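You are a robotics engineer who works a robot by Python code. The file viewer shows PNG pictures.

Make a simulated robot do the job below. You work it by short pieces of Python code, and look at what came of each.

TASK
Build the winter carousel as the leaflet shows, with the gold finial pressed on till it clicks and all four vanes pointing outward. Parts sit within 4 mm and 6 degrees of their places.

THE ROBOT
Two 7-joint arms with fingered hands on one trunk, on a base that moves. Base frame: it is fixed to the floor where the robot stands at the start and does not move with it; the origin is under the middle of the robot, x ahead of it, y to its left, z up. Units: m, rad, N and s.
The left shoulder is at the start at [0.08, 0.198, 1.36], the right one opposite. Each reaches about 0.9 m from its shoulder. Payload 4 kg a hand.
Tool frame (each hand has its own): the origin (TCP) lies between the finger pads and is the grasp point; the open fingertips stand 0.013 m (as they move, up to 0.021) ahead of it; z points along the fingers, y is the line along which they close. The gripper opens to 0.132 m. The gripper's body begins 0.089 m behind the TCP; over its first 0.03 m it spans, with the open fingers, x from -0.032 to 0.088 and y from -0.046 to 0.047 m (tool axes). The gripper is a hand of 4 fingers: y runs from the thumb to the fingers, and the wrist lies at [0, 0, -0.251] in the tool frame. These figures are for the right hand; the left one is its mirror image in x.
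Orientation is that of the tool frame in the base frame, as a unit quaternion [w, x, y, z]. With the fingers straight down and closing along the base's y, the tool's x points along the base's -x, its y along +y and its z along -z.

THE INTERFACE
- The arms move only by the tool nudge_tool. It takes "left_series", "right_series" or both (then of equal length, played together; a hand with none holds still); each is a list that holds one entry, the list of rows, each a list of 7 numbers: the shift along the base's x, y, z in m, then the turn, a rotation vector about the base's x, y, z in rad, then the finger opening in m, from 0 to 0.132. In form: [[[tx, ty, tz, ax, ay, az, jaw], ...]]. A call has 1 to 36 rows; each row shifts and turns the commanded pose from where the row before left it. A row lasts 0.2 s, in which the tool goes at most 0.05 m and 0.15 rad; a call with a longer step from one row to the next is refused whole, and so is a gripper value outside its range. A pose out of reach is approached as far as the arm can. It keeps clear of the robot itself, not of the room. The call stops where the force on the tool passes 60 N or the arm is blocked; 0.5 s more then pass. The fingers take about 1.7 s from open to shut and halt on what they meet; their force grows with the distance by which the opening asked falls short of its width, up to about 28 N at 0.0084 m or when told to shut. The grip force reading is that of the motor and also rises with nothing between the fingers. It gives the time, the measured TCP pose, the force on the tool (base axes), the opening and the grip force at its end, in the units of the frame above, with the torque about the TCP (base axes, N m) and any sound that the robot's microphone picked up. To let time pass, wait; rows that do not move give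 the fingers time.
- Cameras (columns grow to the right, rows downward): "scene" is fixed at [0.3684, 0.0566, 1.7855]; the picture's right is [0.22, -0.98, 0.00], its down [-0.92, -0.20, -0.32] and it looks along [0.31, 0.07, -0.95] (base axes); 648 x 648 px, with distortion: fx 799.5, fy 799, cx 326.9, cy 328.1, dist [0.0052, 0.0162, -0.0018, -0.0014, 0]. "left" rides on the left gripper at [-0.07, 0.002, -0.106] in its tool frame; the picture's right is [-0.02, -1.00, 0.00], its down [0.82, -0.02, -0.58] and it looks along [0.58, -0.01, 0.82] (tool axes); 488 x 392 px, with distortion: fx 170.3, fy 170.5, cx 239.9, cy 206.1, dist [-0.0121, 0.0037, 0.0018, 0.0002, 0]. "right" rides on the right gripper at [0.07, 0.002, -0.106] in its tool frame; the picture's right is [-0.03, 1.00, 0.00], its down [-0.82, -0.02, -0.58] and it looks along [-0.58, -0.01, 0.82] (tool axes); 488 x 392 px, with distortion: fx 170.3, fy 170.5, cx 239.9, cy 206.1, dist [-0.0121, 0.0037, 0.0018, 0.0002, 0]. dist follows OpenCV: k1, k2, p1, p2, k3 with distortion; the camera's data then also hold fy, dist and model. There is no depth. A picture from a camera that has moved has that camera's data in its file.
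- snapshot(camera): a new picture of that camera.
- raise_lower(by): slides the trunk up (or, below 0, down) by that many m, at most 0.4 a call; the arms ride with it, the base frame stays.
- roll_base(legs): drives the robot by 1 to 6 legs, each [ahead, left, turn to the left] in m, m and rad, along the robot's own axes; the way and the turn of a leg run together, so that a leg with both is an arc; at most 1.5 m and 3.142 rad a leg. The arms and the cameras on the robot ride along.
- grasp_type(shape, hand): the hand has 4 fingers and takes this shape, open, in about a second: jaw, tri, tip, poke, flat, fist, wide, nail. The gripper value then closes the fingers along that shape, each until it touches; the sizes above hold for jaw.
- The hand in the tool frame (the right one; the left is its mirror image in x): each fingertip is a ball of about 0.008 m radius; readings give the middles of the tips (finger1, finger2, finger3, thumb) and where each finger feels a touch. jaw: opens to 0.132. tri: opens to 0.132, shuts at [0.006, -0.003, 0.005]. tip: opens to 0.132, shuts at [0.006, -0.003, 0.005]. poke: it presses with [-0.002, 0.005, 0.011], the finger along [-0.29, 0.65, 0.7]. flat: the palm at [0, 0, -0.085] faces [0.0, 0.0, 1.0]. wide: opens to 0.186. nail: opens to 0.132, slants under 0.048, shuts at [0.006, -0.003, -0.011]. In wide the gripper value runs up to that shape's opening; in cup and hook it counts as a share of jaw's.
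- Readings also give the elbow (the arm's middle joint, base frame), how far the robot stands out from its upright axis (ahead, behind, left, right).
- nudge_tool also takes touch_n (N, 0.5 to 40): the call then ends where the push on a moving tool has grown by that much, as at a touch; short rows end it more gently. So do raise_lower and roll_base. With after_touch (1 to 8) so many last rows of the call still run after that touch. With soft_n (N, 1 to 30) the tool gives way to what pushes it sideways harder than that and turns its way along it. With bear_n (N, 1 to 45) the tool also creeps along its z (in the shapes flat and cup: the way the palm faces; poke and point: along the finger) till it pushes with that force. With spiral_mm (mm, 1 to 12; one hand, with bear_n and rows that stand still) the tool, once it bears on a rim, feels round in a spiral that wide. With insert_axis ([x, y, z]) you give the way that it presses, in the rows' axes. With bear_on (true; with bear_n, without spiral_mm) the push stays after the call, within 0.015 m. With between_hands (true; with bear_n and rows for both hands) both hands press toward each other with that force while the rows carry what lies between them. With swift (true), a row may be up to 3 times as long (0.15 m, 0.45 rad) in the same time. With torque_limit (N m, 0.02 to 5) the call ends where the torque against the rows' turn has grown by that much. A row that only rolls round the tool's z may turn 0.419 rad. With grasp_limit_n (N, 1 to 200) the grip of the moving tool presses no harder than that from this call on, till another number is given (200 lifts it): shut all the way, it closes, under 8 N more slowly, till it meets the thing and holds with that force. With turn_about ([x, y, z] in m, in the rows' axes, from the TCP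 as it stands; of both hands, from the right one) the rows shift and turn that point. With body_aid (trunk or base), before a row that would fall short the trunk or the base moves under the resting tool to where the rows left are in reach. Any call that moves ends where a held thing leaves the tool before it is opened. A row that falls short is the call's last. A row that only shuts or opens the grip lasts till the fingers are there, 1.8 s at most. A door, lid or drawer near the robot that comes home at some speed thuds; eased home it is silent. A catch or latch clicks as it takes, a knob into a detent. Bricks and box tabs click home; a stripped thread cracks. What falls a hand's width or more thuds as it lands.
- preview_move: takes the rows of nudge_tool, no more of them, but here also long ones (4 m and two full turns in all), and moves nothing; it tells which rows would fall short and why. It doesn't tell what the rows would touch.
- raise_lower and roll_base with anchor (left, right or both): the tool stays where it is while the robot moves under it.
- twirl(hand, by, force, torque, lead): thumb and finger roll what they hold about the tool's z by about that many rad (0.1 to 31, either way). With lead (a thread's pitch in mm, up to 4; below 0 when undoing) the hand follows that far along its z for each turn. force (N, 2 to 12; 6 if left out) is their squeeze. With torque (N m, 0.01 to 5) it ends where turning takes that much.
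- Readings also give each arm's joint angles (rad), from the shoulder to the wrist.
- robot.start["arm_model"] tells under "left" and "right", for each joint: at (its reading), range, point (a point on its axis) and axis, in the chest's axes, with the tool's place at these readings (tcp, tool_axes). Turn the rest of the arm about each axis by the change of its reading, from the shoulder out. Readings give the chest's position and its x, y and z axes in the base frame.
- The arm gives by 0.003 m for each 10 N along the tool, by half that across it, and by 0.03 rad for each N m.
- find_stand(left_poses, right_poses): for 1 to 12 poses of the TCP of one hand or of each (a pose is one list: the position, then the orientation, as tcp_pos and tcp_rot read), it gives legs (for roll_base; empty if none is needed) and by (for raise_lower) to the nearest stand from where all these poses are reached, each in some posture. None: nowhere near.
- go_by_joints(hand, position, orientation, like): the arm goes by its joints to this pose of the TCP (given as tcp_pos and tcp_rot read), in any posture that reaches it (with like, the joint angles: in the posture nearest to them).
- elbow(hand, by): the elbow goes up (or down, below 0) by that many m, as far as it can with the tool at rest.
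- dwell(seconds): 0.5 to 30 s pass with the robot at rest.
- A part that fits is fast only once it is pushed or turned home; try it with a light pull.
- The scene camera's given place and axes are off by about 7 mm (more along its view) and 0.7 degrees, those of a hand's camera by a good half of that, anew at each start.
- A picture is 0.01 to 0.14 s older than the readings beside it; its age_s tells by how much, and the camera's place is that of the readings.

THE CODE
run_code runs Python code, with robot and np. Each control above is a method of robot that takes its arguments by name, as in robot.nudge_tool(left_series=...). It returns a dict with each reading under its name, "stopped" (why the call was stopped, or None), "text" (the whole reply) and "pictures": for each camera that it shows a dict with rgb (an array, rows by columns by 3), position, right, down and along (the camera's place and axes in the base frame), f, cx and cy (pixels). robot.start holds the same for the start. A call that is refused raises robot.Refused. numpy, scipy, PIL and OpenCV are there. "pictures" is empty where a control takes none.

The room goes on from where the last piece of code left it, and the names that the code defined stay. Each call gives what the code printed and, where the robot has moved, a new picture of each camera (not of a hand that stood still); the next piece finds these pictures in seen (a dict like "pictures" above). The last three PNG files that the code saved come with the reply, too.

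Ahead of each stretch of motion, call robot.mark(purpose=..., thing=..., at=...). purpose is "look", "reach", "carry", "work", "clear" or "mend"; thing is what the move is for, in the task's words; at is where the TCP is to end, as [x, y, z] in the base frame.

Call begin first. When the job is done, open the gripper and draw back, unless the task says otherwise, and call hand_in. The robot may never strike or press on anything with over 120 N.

Request:
begin()

```text
The code runs in /workdir/runs/start0.
time: 0.0
left_tcp_pos: [0.418, 0.3219, 0.9871]
left_tcp_rot: [0.0, 0.0, 1.0, 0.001]
left_ft_force: [-0.1, 0.0, 0.4]
left_wrist_torque: [-0.02, -0.03, 0.05]
left_width: 0.1318
left_gripper_force: 0.1
left_shape: jaw
left_fingertips: [[-0.0183, 0.0743, 0.0047], [0.0185, 0.0742, 0.0053], [0.018, -0.0738, 0.0056], [-0.0178, -0.0736, 0.0052]]
left_joint angles: [0.349, -0.59, 1.534, 1.031, 1.065, -2.602, 2.286]
left_elbow: [0.1397, 0.2184, 1.1492]
right_tcp_pos: [0.314, -0.0452, 1.0191]
right_tcp_rot: [0.0, 0.0, 1.0, 0.0]
right_ft_force: [-1.2, 0.0, 0.9]
right_wrist_torque: [0.0, 0.01, 0.02]
right_width: 0.1317
right_gripper_force: 0.1
right_shape: jaw
right_fingertips: [[0.0177, 0.0744, 0.0048], [-0.0177, 0.0735, 0.0056], [-0.0181, -0.0742, 0.0042], [0.0179, -0.074, 0.0048]]
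right_joint angles: [-0.576, -0.988, 1.66, 1.389, 1.847, 2.861, 0.852]
right_elbow: [0.0772, -0.2024, 1.1576]
trunk travel left (down, up): [-0.77, 0.07]
robot x, y, heading: [-0.0022, 0.0012, 0.006]
stands out: [0.513, 0.275, 0.404, 0.354]
chest position: [0.0016, -0.0002, 1.3602]
chest axes: [[1.0, 0.0, -0.0011], [0.0, 1.0, -0.0004], [0.0011, 0.0004, 1.0]]
at 0 s; pictures: scene, right, left
```

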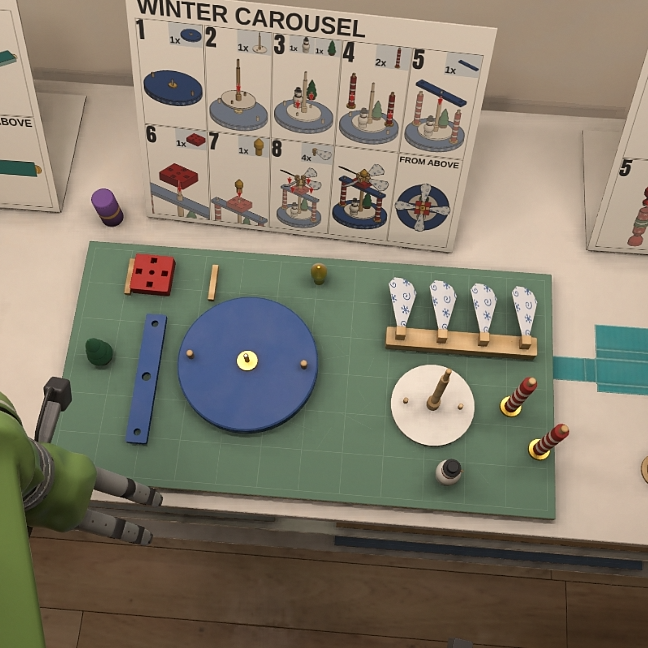

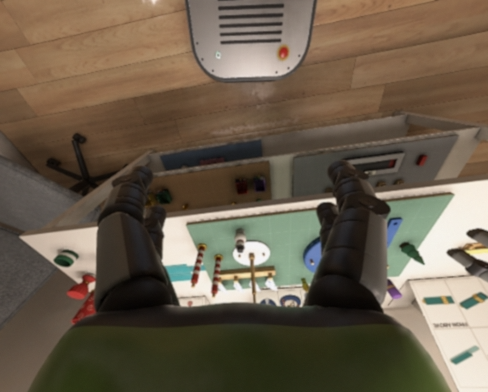

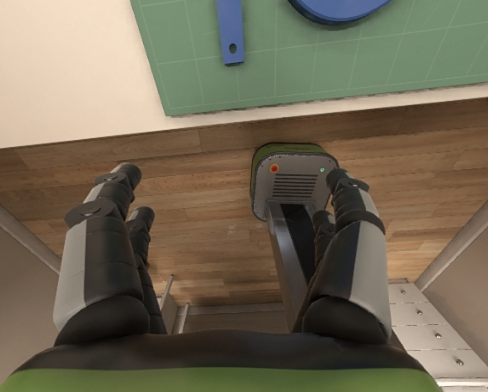

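```python
from PIL import Image
import cv2, os
print(robot.start.keys())
pics=robot.start['pictures']
for k,v in pics.items():
    print(k,{a:b for a,b in v.items() if a!='rgb'})
def crop(img,box,s,name):
    im=Image.fromarray(img).crop(box)
    im=im.resize((int(im.width*s),int(im.height*s)),Image.LANCZOS)
    im.save(name)
sc=pics['scene']['rgb']
crop(sc,(120,0,320,240),5,'l1.png')
crop(sc,(300,10,500,260),5,'l2.png')
print(robot.start['arm_model'])
print(os.getcwd())
```

```text
dict_keys(['stopped', 'text', 'time', 'left_tcp_pos', 'left_tcp_rot', 'left_ft_force', 'left_wrist_torque', 'left_width', 'left_gripper_force', 'left_shape', 'left_fingertips', 'left_joint angles', 'left_elbow', 'right_tcp_pos', 'right_tcp_rot', 'right_ft_force', 'right_wrist_torque', 'right_width', 'right_gripper_force', 'right_shape', 'right_fingertips', 'right_joint angles', 'right_elbow', 'trunk travel left (down, up)', 'robot x, y, heading', 'stands out', 'chest position', 'chest axes', 'pictures', 'arm_model'])
scene {'position': array([0.3684, 0.0566, 1.7855]), 'right': array([ 0.2163, -0.9763,  0.    ]), 'down': array([-0.9243, -0.2047, -0.322 ]), 'along': array([ 0.3144,  0.0696, -0.9467]), 'f': 799.5, 'cx': 326.9, 'cy': 328.1, 'fy': 799.0, 'dist': array([ 0.0052,  0.0162, -0.0018, -0.0014,  0.    ]), 'model': 'radial', 'age_s': 0.076}
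right {'position': array([ 0.2469, -0.0432,  1.1255]), 'right': array([ 2.500e-02,  9.997e-01, -1.000e-04]), 'down': array([ 0.8162, -0.0203,  0.5774]), 'along': array([ 0.5772, -0.0146, -0.8165]), 'f': 170.3, 'cx': 239.9, 'cy': 206.1, 'fy': 170.5, 'dist': array([-0.0121,  0.0037,  0.0018,  0.0002,  0.    ]), 'model': 'radial', 'age_s': 0.035}
left {'position': array([0.4872, 0.3229, 1.0934]), 'right': array([ 0.0249, -0.9997, -0.0017]), 'down': array([-0.8159, -0.0212,  0.5779]), 'along': array([-0.5777, -0.013 , -0.8161]), 'f': 170.3, 'cx': 239.9, 'cy': 206.1, 'fy': 170.5, 'dist': array([-0.0121,  0.0037,  0.0018,  0.0002,  0.    ]), 'model': 'radial', 'age_s': 0.04}
{'left': {'at': [0.34959, -0.58922, 1.53362, 1.03201, 1.06465, -2.60211, 2.28586], 'range': [[-1.8675, 1.8675], [-1.15192, 2.16421], [-0.45379, 1.65806], [0.03491, 2.56563], [-2.86234, 2.86234], [-2.86234, 2.86234], [-3.00197, 3.00197]], 'point': [[0.0785, 0.1969, 0.1004], [0.0786, 0.197, 0.0003], [-0.009, 0.1651, -0.1394], [0.1388, 0.2189, -0.2085], [0.2364, 0.2545, -0.203], [0.4154, 0.3198, -0.1209], [0.4156, 0.3199, -0.1909]], 'axis': [[-0.0011, -0.0004, 1.0], [0.3426, -0.9395, 0.0], [0.3426, -0.9395, 0.0], [0.3426, -0.9395, 0.0], [-0.8629, -0.3146, -0.3956], [-0.5693, -0.6544, 0.4977], [-0.0021, -0.0019, 1.0]], 'slides': [False, False, False, False, False, False, False], 'tcp': [0.416, 0.3203, -0.3722], 'tool_axes': [[-1.0, 0.0007, -0.0021], [0.0007, 1.0, 0.0019], [0.0021, 0.0019, -1.0]]}, 'right': {'at': [-0.57561, -0.98838, 1.65998, 1.38911, 1.84691, 2.86007, 0.8519], 'range': [[-1.8675, 1.8675], [-1.15192, 2.16421], [-0.45379, 1.65806], [0.03491, 2.56563], [-2.86234, 2.86234], [-2.86234, 2.86234], [-3.00197, 3.00197]], 'point': [[0.0785, -0.1981, 0.1002], [0.0786, -0.1981, 0.0001], [-0.039, -0.2744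, -0.0924], [0.0724, -0.2021, -0.2013], [0.1589, -0.146, -0.187], [0.3124, -0.0464, -0.0892], [0.3125, -0.0463, -0.1592]], 'axis': [[0.0011, 0.0004, -1.0], [0.5444, -0.8388, 0.0002], [0.5444, -0.8388, 0.0002], [0.5444, -0.8388, 0.0002], [0.7396, 0.4802, 0.4716], [0.5711, 0.652, -0.4988], [0.0015, 0.0007, -1.0]], 'slides': [False, False, False, False, False, False, False], 'tcp': [0.3128, -0.0462, -0.3405], 'tool_axes': [[-1.0, 0.0, -0.0015], [0.0, 1.0, 0.0007], [0.0015, 0.0007, -1.0]]}}
/workdir/runs/start0
at 0 s; pictures: l1.png, l2.png
```

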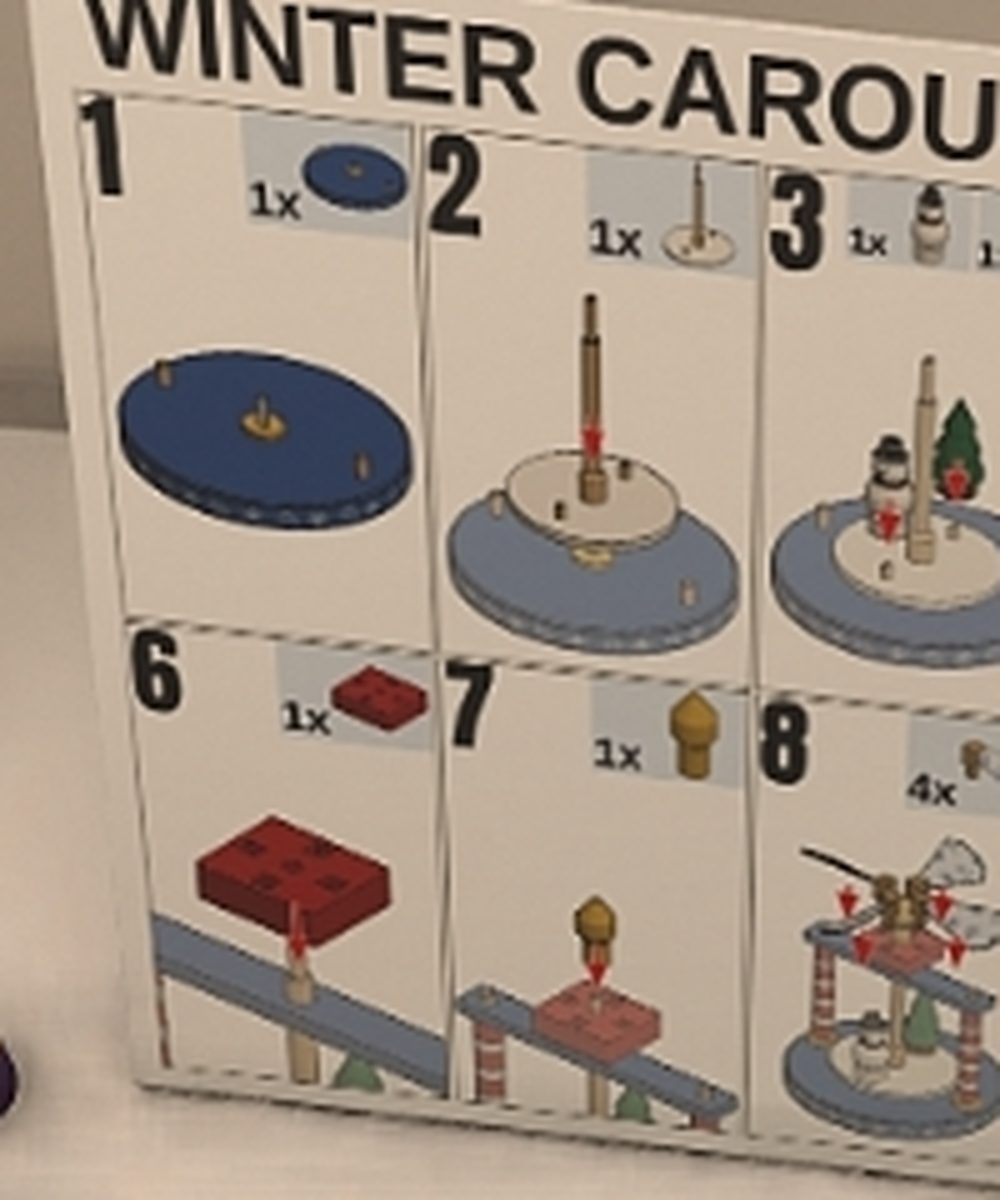

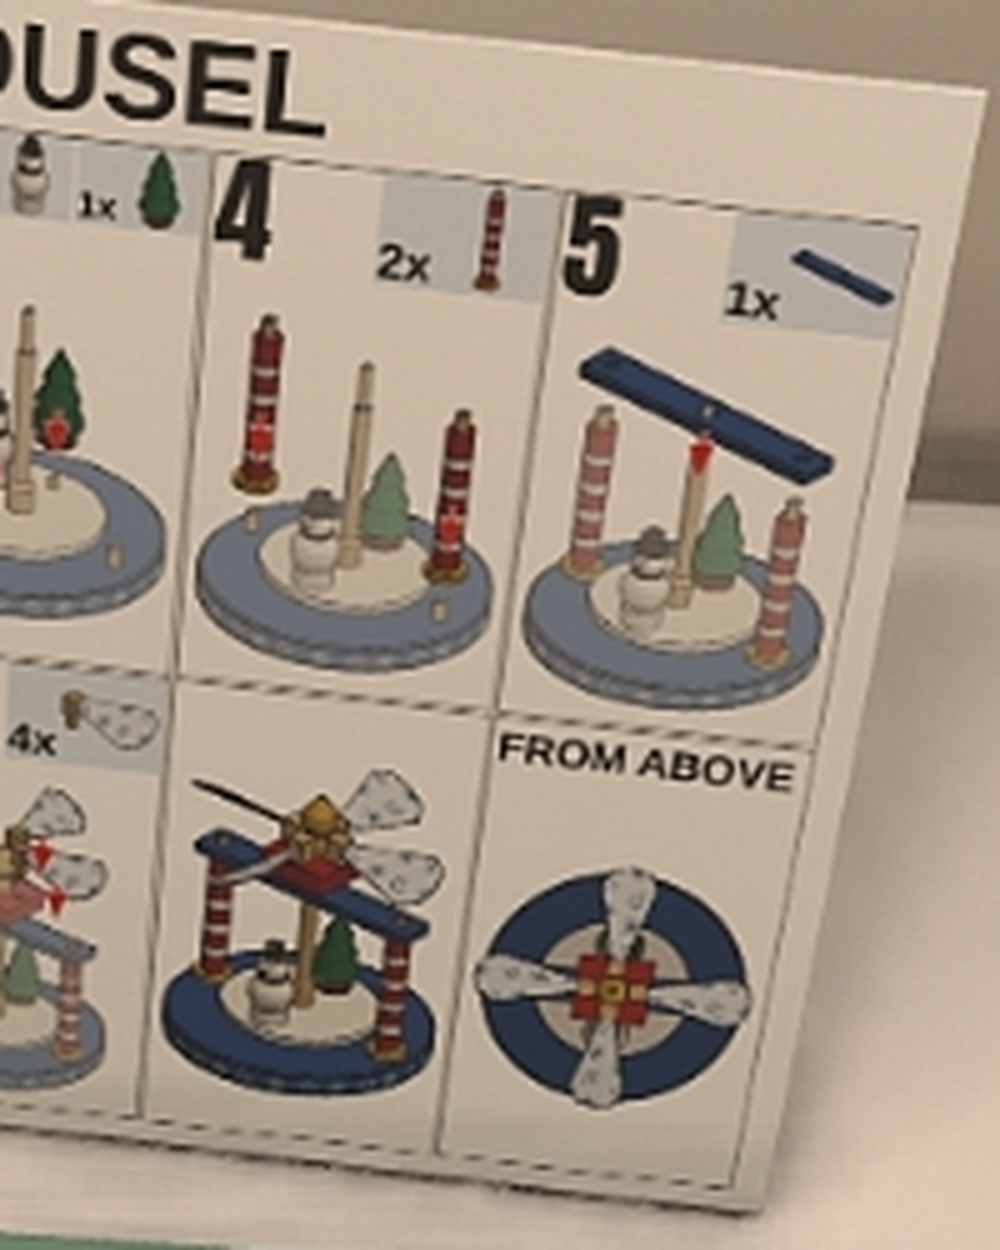

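```python
def snap(cam,n=1):
    acc=None
    for i in range(n):
        r=robot.snapshot(camera=cam)
        p=r['pictures'][cam]
        acc=p['rgb'].astype(float) if acc is None else acc+p['rgb']
    p=dict(p); p['rgb']=(acc/n).round().astype(np.uint8)
    return p
S0=snap('scene',8)
sc=S0['rgb']
crop(sc,(70,235,350,460),4.5,'a.png')
crop(sc,(370,260,590,500),5,'b.png')
R0=snap('right',6); L0=snap('left',6)
crop(R0['rgb'],(170,200,330,320),7,'c.png')
```

```text
at 0 s; pictures: a.png, b.png, c.png
```

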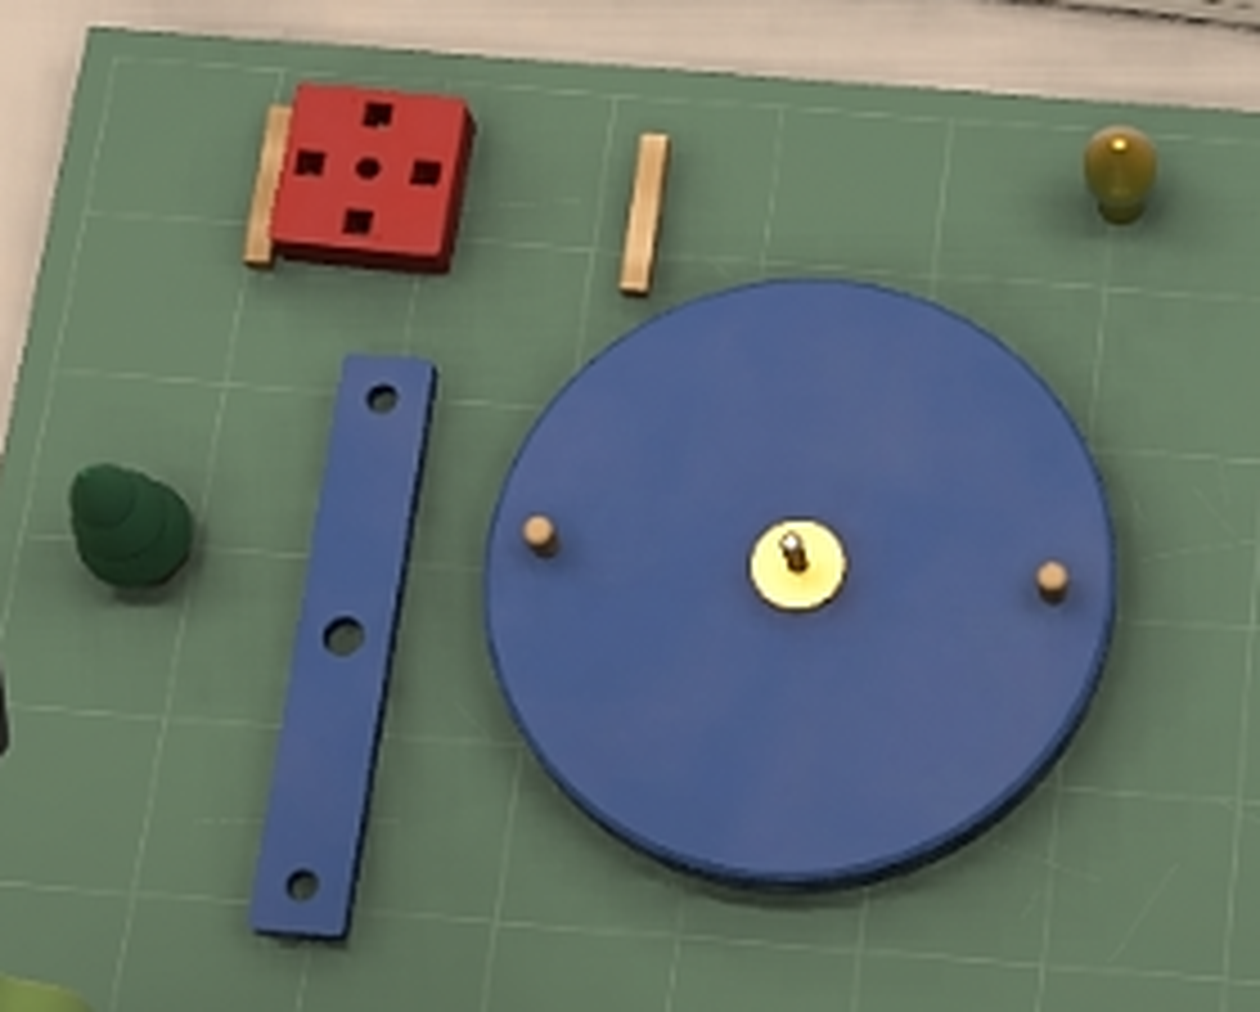

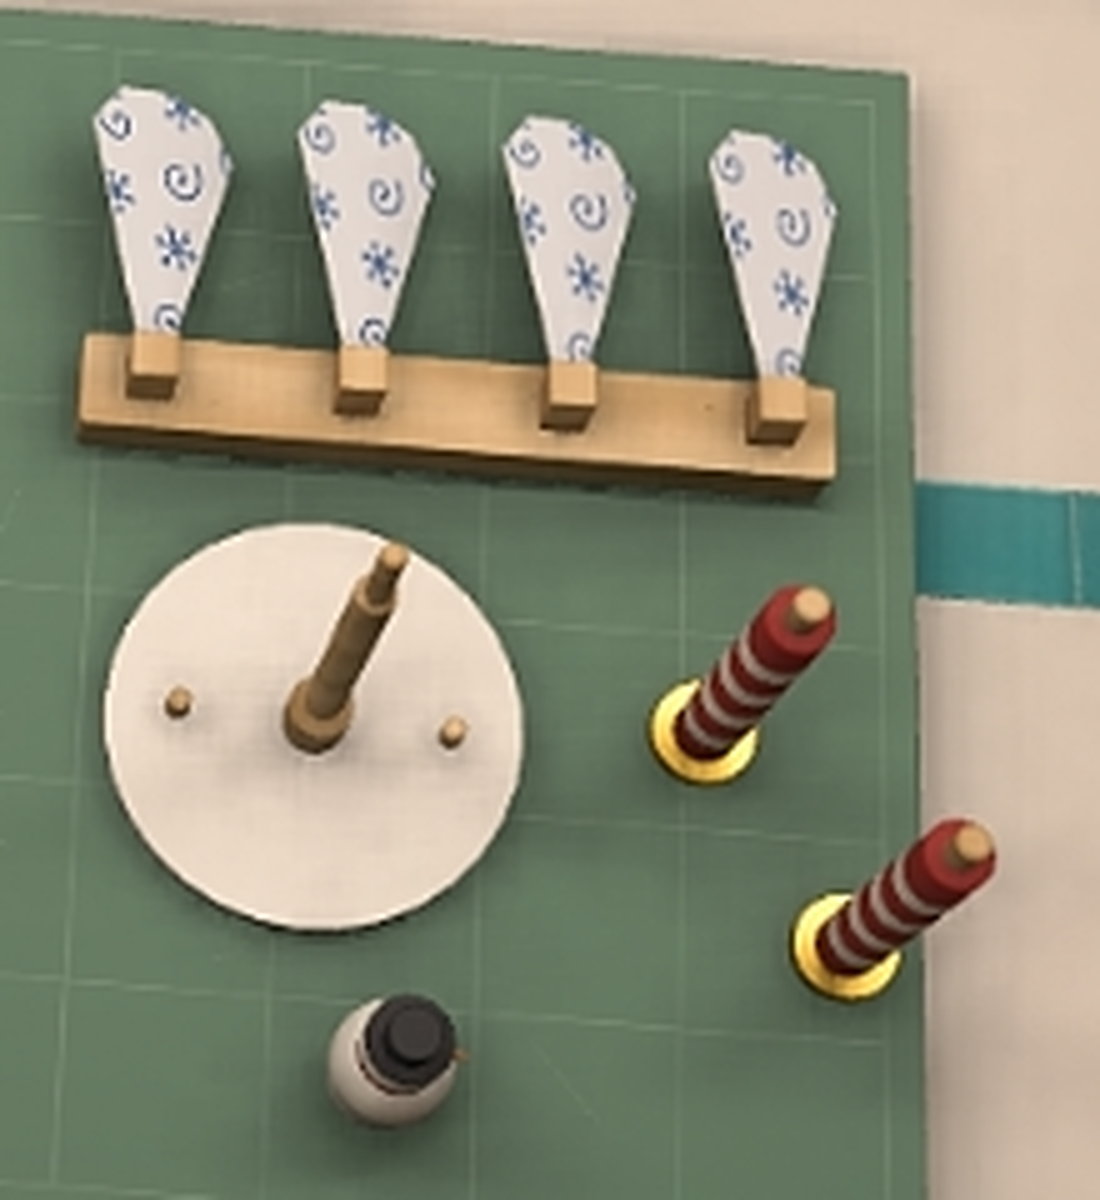

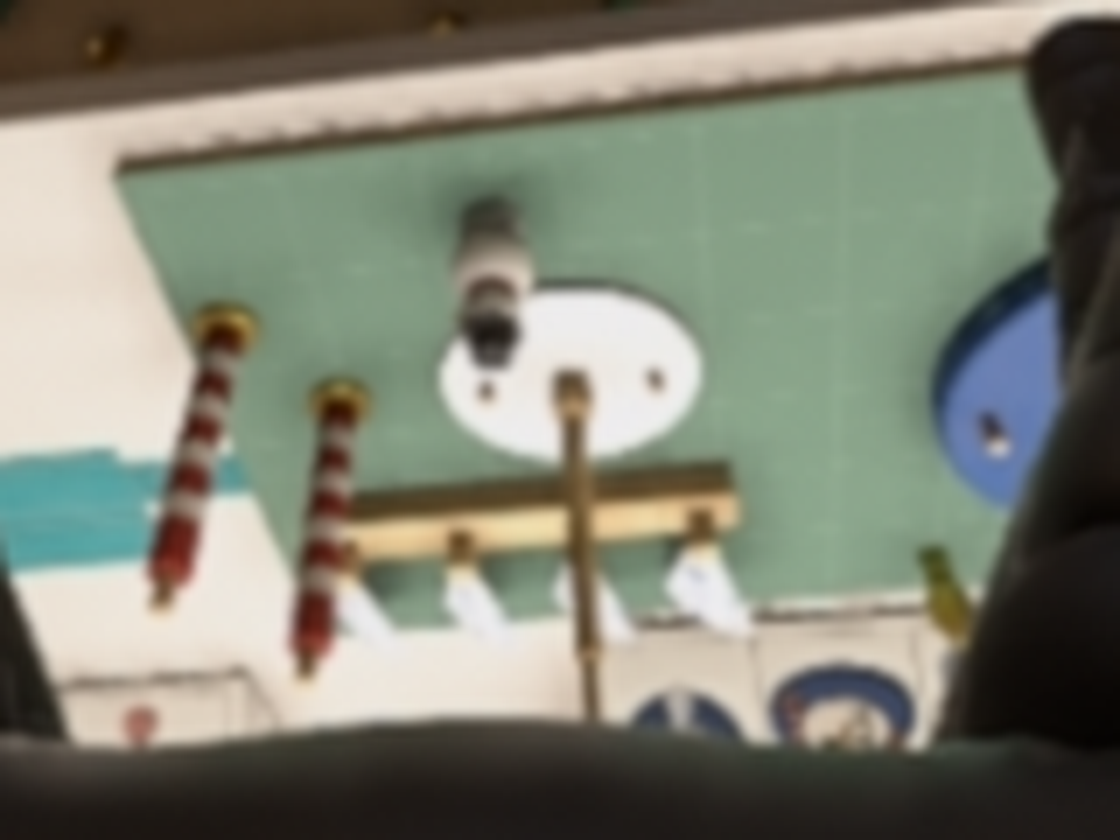

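```python
from scipy.spatial.transform import Rotation as Rot
from scipy.optimize import least_squares
np.set_printoptions(precision=4,suppress=True,linewidth=160)
def K_(p): return np.array([[p['f'],0,p['cx']],[0,p.get('fy',p['f']),p['cy']],[0,0,1.]])
def Rc(p):
    M=np.array([p['right'],p['down'],p['along']],float).T
    u,s,vt=np.linalg.svd(M); return u@vt
def ray(p,uv):
    x=cv2.undistortPoints(np.array([[uv]],float),K_(p),np.array(p['dist'],float))[0,0]
    d=Rc(p)@np.array([x[0],x[1],1.]); return np.array(p['position'],float),d/np.linalg.norm(d)
def onz(p,uv,z):
    o,d=ray(p,uv); return o+d*(z-o[2])/d[2]
def proj(p,X):
    X=np.atleast_2d(np.array(X,float))
    Xc=(X-np.array(p['position']))@Rc(p)
    uv,_=cv2.projectPoints(Xc,np.zeros(3),np.zeros(3),K_(p),np.array(p['dist'],float))
    uv=uv[:,0]; return uv[0] if len(uv)==1 else uv
def tri(*obs):
    A=np.zeros((3,3));b=np.zeros(3);rs=[]
    for p,uv in obs:
        o,d=ray(p,uv);M=np.eye(3)-np.outer(d,d);A+=M;b+=M@o;rs.append((o,M))
    X=np.linalg.solve(A,b)
    return X,[round(float(np.linalg.norm(M@(X-o))),4) for o,M in rs]
A_=lambda x,y:(70+x/4.5-.5,235+y/4.5-.5)
B_=lambda x,y:(370+x/5-.5,260+y/5-.5)
C_=lambda x,y:(170+x/7-.5,200+y/7-.5)
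print('mat corner',tri((S0,(554.5,518)),(R0,C_(117,174))))
print('post1 top',tri((S0,B_(812,605)),(R0,C_(305,680))))
print('post2 top',tri((S0,B_(971,841)),(R0,C_(160,604))))
print('post1 foot',tri((S0,B_(704,731)),(R0,C_(340,400))))
print('post2 foot',tri((S0,B_(845,945)),(R0,C_(226,328))))
print('disc',tri((S0,B_(314,726)),(R0,C_(572,374))))
print('shoulder',tri((S0,B_(378,595)),(R0,C_(588,655))))
print('snow top',tri((S0,B_(412,1030)),(R0,C_(493,355))))
print('peg R',tri((S0,A_(1052,577)),(R0,C_(996,443))))
print('beam hole',tri((S0,A_(302,885)),(L0,(232.5,48))))
print('beam corner',tri((S0,A_(252,931)),(L0,(223.5,64))))
print('rack corner',tri((S0,B_(78,425)),(R0,C_(735,492))))
crop(L0['rgb'],(120,0,420,130),4,'c.png')
crop(R0['rgb'],(370,180,488,320),7,'d.png')
```

```text
mat corner (array([ 0.5172, -0.1839,  0.8145]), [0.0037, 0.0037])
post1 top (array([ 0.6433, -0.1158,  0.9249]), [0.0005, 0.0005])
post2 top (array([ 0.5982, -0.1565,  0.9239]), [0.0012, 0.0012])
post1 foot (array([ 0.6407, -0.1158,  0.8141]), [0.0008, 0.0008])
post2 foot (array([ 0.5947, -0.1558,  0.816 ]), [0.0019, 0.0019])
disc (array([ 0.6195, -0.0215,  0.8201]), [0.0002, 0.0002])
shoulder (array([ 0.624 , -0.0218,  0.9277]), [0.0006, 0.0006])
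snow top (array([ 0.5397, -0.0506,  0.8777]), [0.0001, 0.0001])
peg R (array([0.6328, 0.1411, 0.8437]), [0.0037, 0.0037])
beam hole (array([0.5214, 0.3346, 0.7879]), [0.0079, 0.0079])
beam corner (array([0.5079, 0.3503, 0.7624]), [0.0068, 0.0068])
rack corner (array([0.6808, 0.0482, 0.8309]), [0.0028, 0.0028])
at 0 s; pictures: c.png, d.png
```

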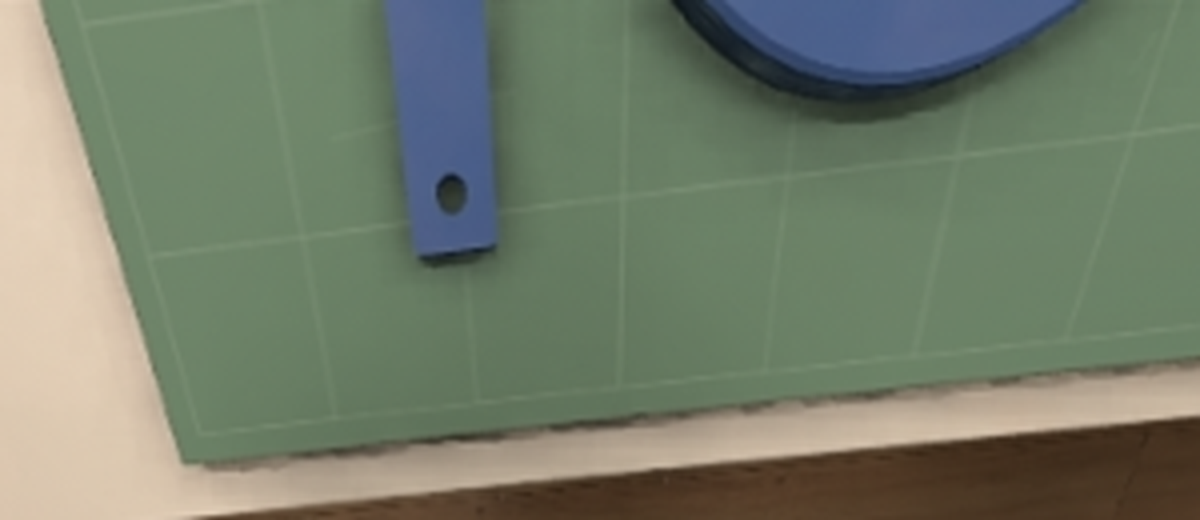

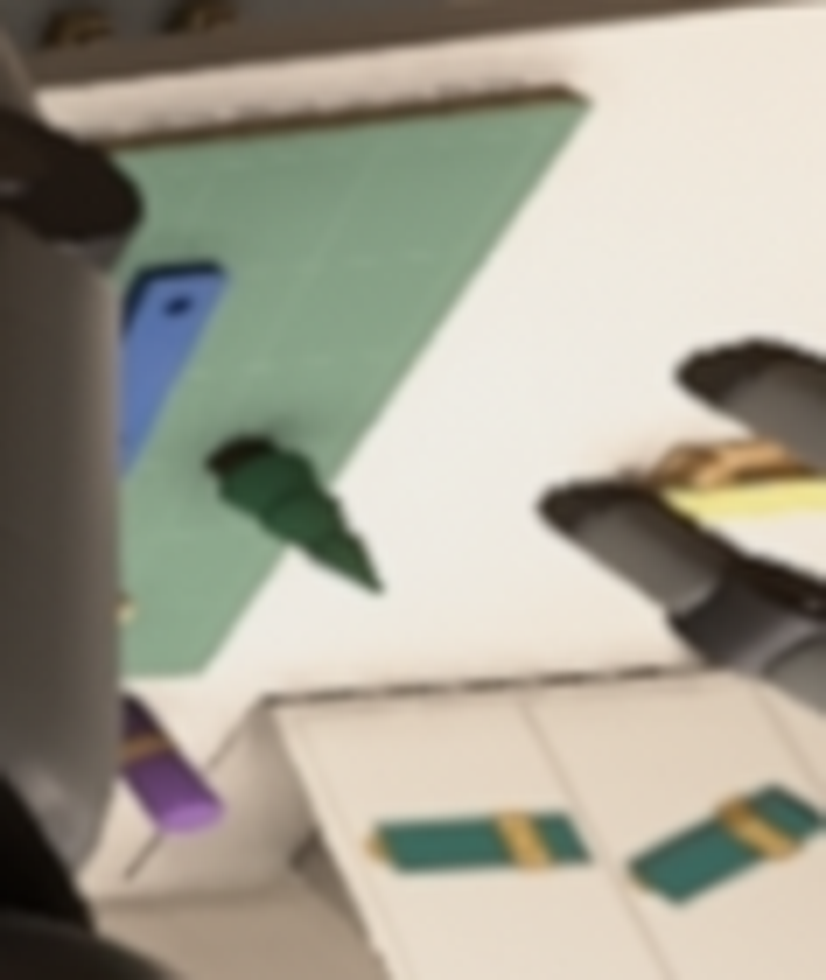

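```python
Z0=0.812
def rectify(p,z,x0,x1,y0,y1,res=0.0005,name=None):
    xs=np.arange(x1,x0,-res); ys=np.arange(y1,y0,-res)
    X,Y=np.meshgrid(xs,ys,indexing='ij')
    uv=proj(p,np.stack([X.ravel(),Y.ravel(),np.full(X.size,z)],1)).reshape(X.shape+(2,)).astype(np.float32)
    im=cv2.remap(p['rgb'],uv[...,0],uv[...,1],cv2.INTER_CUBIC)
    if name: Image.fromarray(im).save(name)
    return im
rectify(S0,Z0,0.42,0.92,-0.25,0.5,0.0006,'r.png')
for n,uv,z in [('base c',A_(798,565),.828),('pegL',A_(538,530),.843),('pegR',A_(1052,577),.843),('pin top',A_(791,543),.85),
 ('beam h1',A_(381,398),.818),('beam h2',A_(343,636),.818),('beam h3',A_(302,885),.818),
 ('beam c',A_(346,355),.818),('beam c',A_(433,360),.818),('beam c',A_(252,931),.818),('beam c',A_(343,936),.818),
 ('hub',A_(368,168),.83),('hub s',A_(378,114),.83),('hub s',A_(310,162),.83),('hub s',A_(426,173),.83),('hub s',A_(358,221),.83),
 ('hub c',A_(299,84),.83),('hub c',A_(469,99),.83),('hub c',A_(271,240),.83),('hub c',A_(443,257),.83),
 ('finial foot',A_(1121,203),.812),('finial top',A_(1119,146),.85),('tree',A_(138,540),.815),
 ('v1',B_(155,352),.85),('v2',B_(363,369),.85),('v3',B_(572,383),.85),('v4',B_(783,400),.85),
 ('dpeg',B_(178,698),.828),('dpeg',B_(453,728),.828),('dedge',B_(105,715),.818),('dedge',B_(524,735),.818),
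 ('bedge',A_(487,575),.826),('bedge',A_(1115,590),.826),('mat',(90,241),Z0),('mat',(551,274.5),Z0),('mat',(554.5,518),Z0),('leaf',(147,217),.81),('leaf',(453,252),.81)]:
    print(n,onz(S0,uv,z))
```

```text
base c [0.6236 0.2154 0.828 ]
pegL [0.6139 0.2848 0.843 ]
pegR [0.6313 0.1445 0.843 ]
pin top [0.6234 0.2152 0.85  ]
beam h1 [0.6486 0.345  0.818 ]
beam h2 [0.5789 0.3354 0.818 ]
beam h3 [0.5091 0.3261 0.818 ]
beam c [0.659  0.3584 0.818 ]
beam c [0.6629 0.3338 0.818 ]
beam c [0.4941 0.3357 0.818 ]
beam c [0.4981 0.3113 0.818 ]
hub [0.7116 0.3649 0.83  ]
hub s [0.7284 0.3669 0.83  ]
hub s [0.7097 0.3816 0.83  ]
hub s [0.7137 0.3482 0.83  ]
hub s [0.6952 0.363  0.83  ]
hub c [0.7325 0.3918 0.83  ]
hub c [0.7386 0.3426 0.83  ]
hub c [0.6842 0.3855 0.83  ]
hub c [0.6898 0.3363 0.83  ]
finial foot [0.755  0.1534 0.812 ]
finial top [0.7567 0.1539 0.85  ]
tree [0.594  0.4005 0.815 ]
v1 [0.6964 0.0361 0.85  ]
v2 [ 0.7032 -0.0148  0.85  ]
v3 [ 0.7107 -0.0658  0.85  ]
v4 [ 0.7175 -0.1172  0.85  ]
dpeg [0.6171 0.0133 0.828 ]
dpeg [ 0.6242 -0.054   0.828 ]
dedge [0.6116 0.0297 0.818 ]
dedge [ 0.629  -0.0726  0.818 ]
bedge [0.6027 0.2992 0.826 ]
bedge [0.6361 0.1282 0.826 ]
mat [0.743  0.4629 0.812 ]
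mat [ 0.8281 -0.1438  0.812 ]
mat [ 0.5168 -0.1883  0.812 ]
leaf [0.7945 0.3997 0.81  ]
leaf [ 0.8332 -0.0125  0.81  ]
at 0 s; pictures: r.png
```

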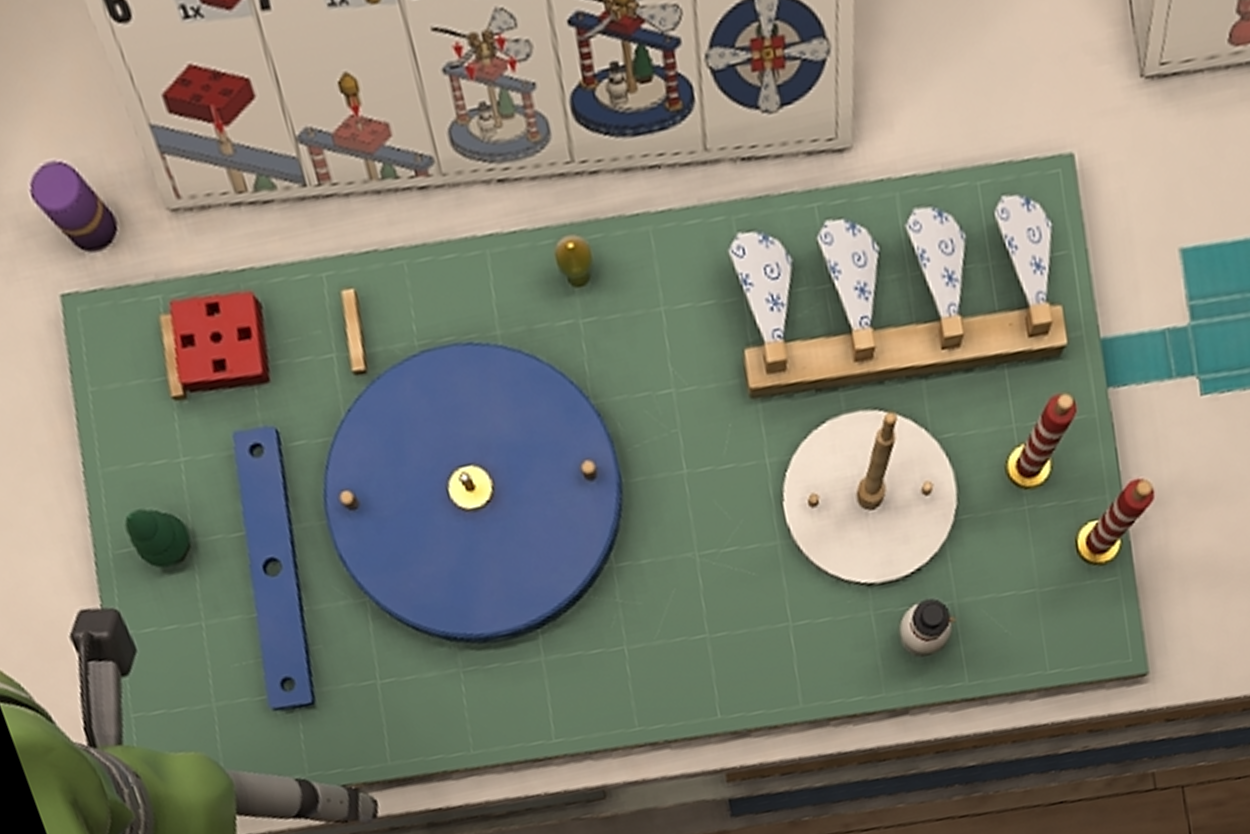

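```python
RD=Rot.from_quat([0,1,0,0])
def Rdown(yaw_deg): return Rot.from_euler('z',yaw_deg,degrees=True)*RD
def q_(R):
    x,y,z,w=R.as_quat(); return [float(w),float(x),float(y),float(z)]
def R_(q): return Rot.from_quat([q[1],q[2],q[3],q[0]])
def pose(p,yaw): return [float(a) for a in p]+q_(Rdown(yaw))
rp=[pose((0.62,-0.02,0.89),8),pose((0.62,0.215,0.92),98),pose((0.54,-0.05,0.85),8),pose((0.614,0.285,0.98),8),pose((0.595,-0.156,0.9),8),
    pose((0.7175,-0.117,0.845),8),pose((0.64,0.217,1.03),8),pose((0.62,0.232,1.03),98),pose((0.605,0.213,1.03),188),pose((0.62,0.2,1.03),-82)]
lp=[pose((0.594,0.40,0.84),8),pose((0.579,0.335,0.82),8),pose((0.71,0.365,0.825),8),pose((0.755,0.153,0.84),8),pose((0.62,0.215,1.03),98),pose((0.62,0.215,0.86),8)]
r=robot.find_stand(left_poses=lp,right_poses=rp); print(r['text'])
r=robot.find_stand(right_poses=rp); print(r['text'])
r=robot.find_stand(left_poses=lp); print(r['text'])
crop(sc,(268,30,340,140),10,'a.png')
crop(sc,(328,155,460,240),9,'b.png')
crop(sc,(335,45,475,158),8,'c.png')
```

```text
legs: [[0.15, 0.075, 0.0]]
by: 0.0
legs: [[0.15, 0.075, 0.0], [0.0, 0.0, 0.262]]
by: 0.0
legs: [[0.15, 0.0, 0.0], [0.0, 0.0, -0.262]]
by: 0.0
at 0 s; pictures: scene, a.png, b.png, c.png
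```

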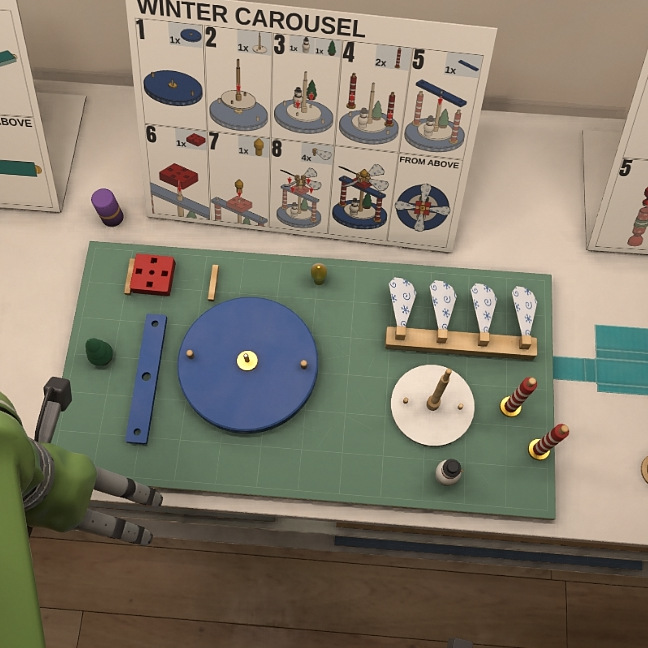

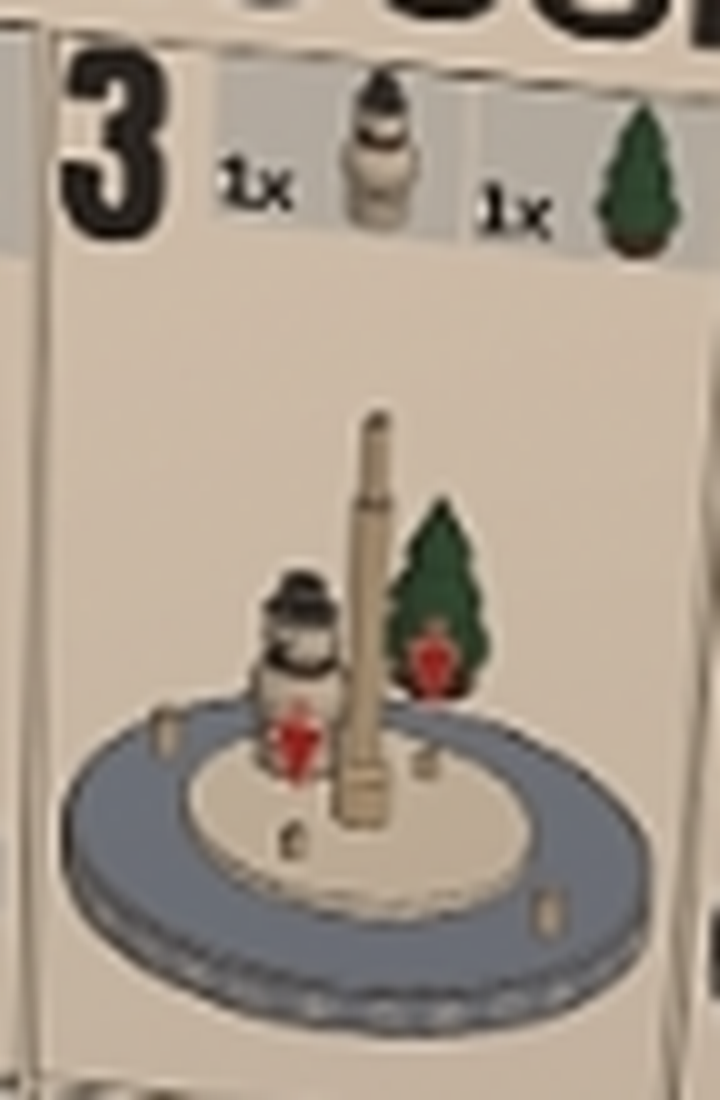

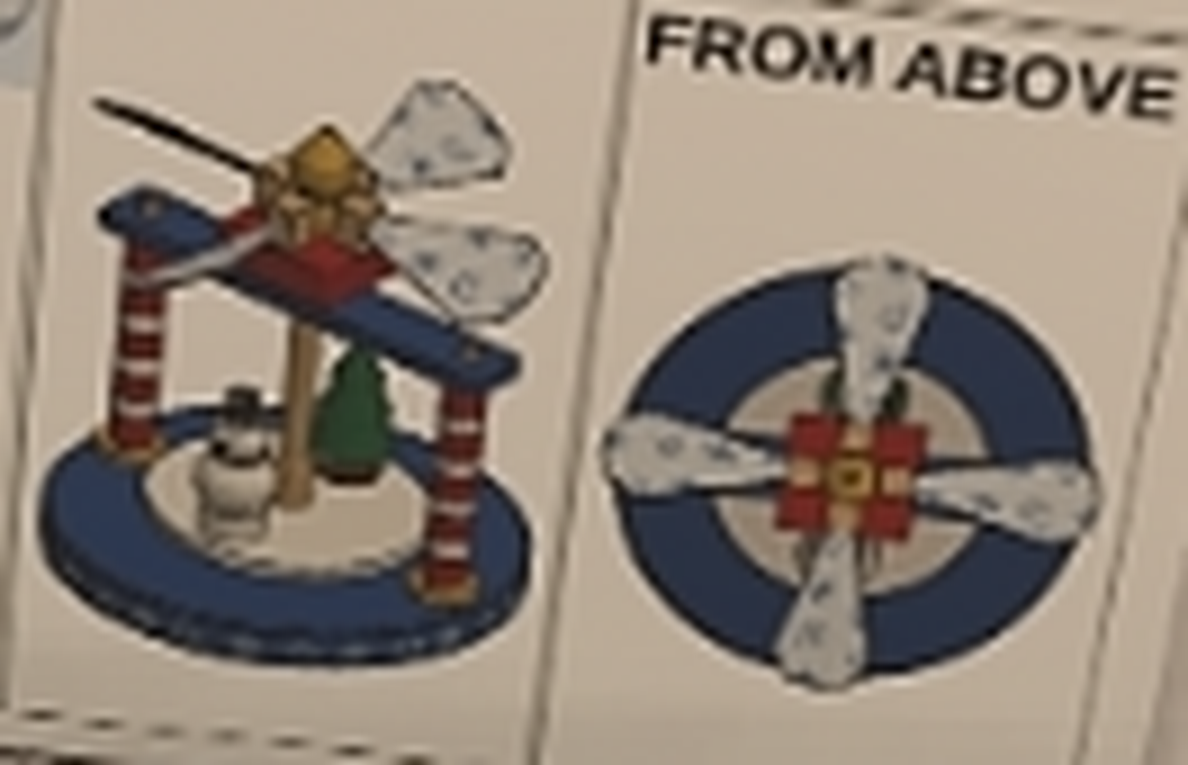

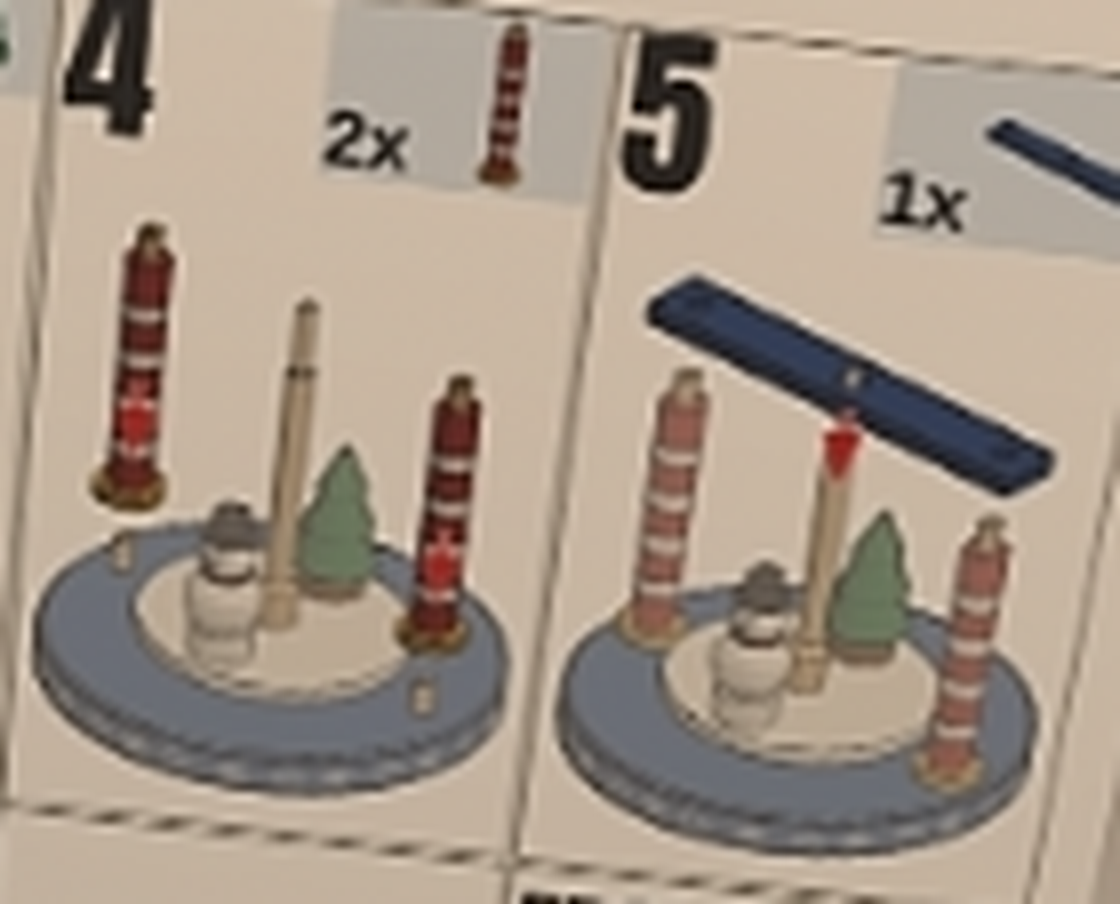

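```python
crop(R0['rgb'],(0,0,488,260),2.8,'a.png')
crop(L0['rgb'],(120,80,420,260),4,'b.png')
print('base front',tri((R0,(283,52)),(L0,(274,168.5))),tri((R0,(219,55)),(L0,(322,170))))
for z in (0.1,0.2,0.3): print(z,onz(R0,(250,81),z),onz(L0,(290,143),z))
for uv in [(152,151),(270,138),(405,113),(475,128),(20,235),(250,205),(487,181)]:
    print(uv,onz(R0,uv,0),onz(R0,uv,0.8))
for uv in [(5,528),(330,548),(640,570),(340,600)]:
    print(uv,onz(S0,uv,0),onz(S0,uv,0.8))
```

```text
base front (array([0.1351, 0.1311, 0.2366]), [0.0044, 0.0044]) (array([ 0.1399, -0.1198,  0.2521]), [0.0041, 0.0041])
0.1 [0.2255 0.0064 0.1   ] [0.2301 0.0337 0.1   ]
0.2 [0.2276 0.0016 0.2   ] [0.256  0.0628 0.2   ]
0.3 [ 0.2297 -0.0033  0.3   ] [0.2819 0.092  0.3   ]
(152, 151) [ 0.5814 -0.6335  0.    ] [ 0.3436 -0.2139  0.8   ]
(270, 138) [0.5198 0.1403 0.    ] [0.3258 0.0099 0.8   ]
(405, 113) [0.3946 0.9235 0.    ] [0.2896 0.2364 0.8   ]
(475, 128) [0.4865 1.3957 0.    ] [0.3162 0.3729 0.8   ]
(20, 235) [ 1.3137 -2.1117  0.    ] [ 0.5554 -0.6414  0.8   ]
(250, 205) [1.0337 0.0184 0.    ] [ 0.4745 -0.0254  0.8   ]
(487, 181) [0.8557 1.7626 0.    ] [0.423 0.479 0.8  ]
(5, 528) [0.3623 0.7699 0.    ] [0.365  0.4503 0.8   ]
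(330, 548) [0.4729 0.0727 0.    ] [0.4261 0.0655 0.8   ]
(640, 570) [ 0.5717 -0.5847  0.    ] [ 0.4806 -0.2974  0.8   ]
(340, 600) [0.3736 0.0291 0.    ] [0.3713 0.0414 0.8   ]
at 0 s; pictures: a.png, b.png
```

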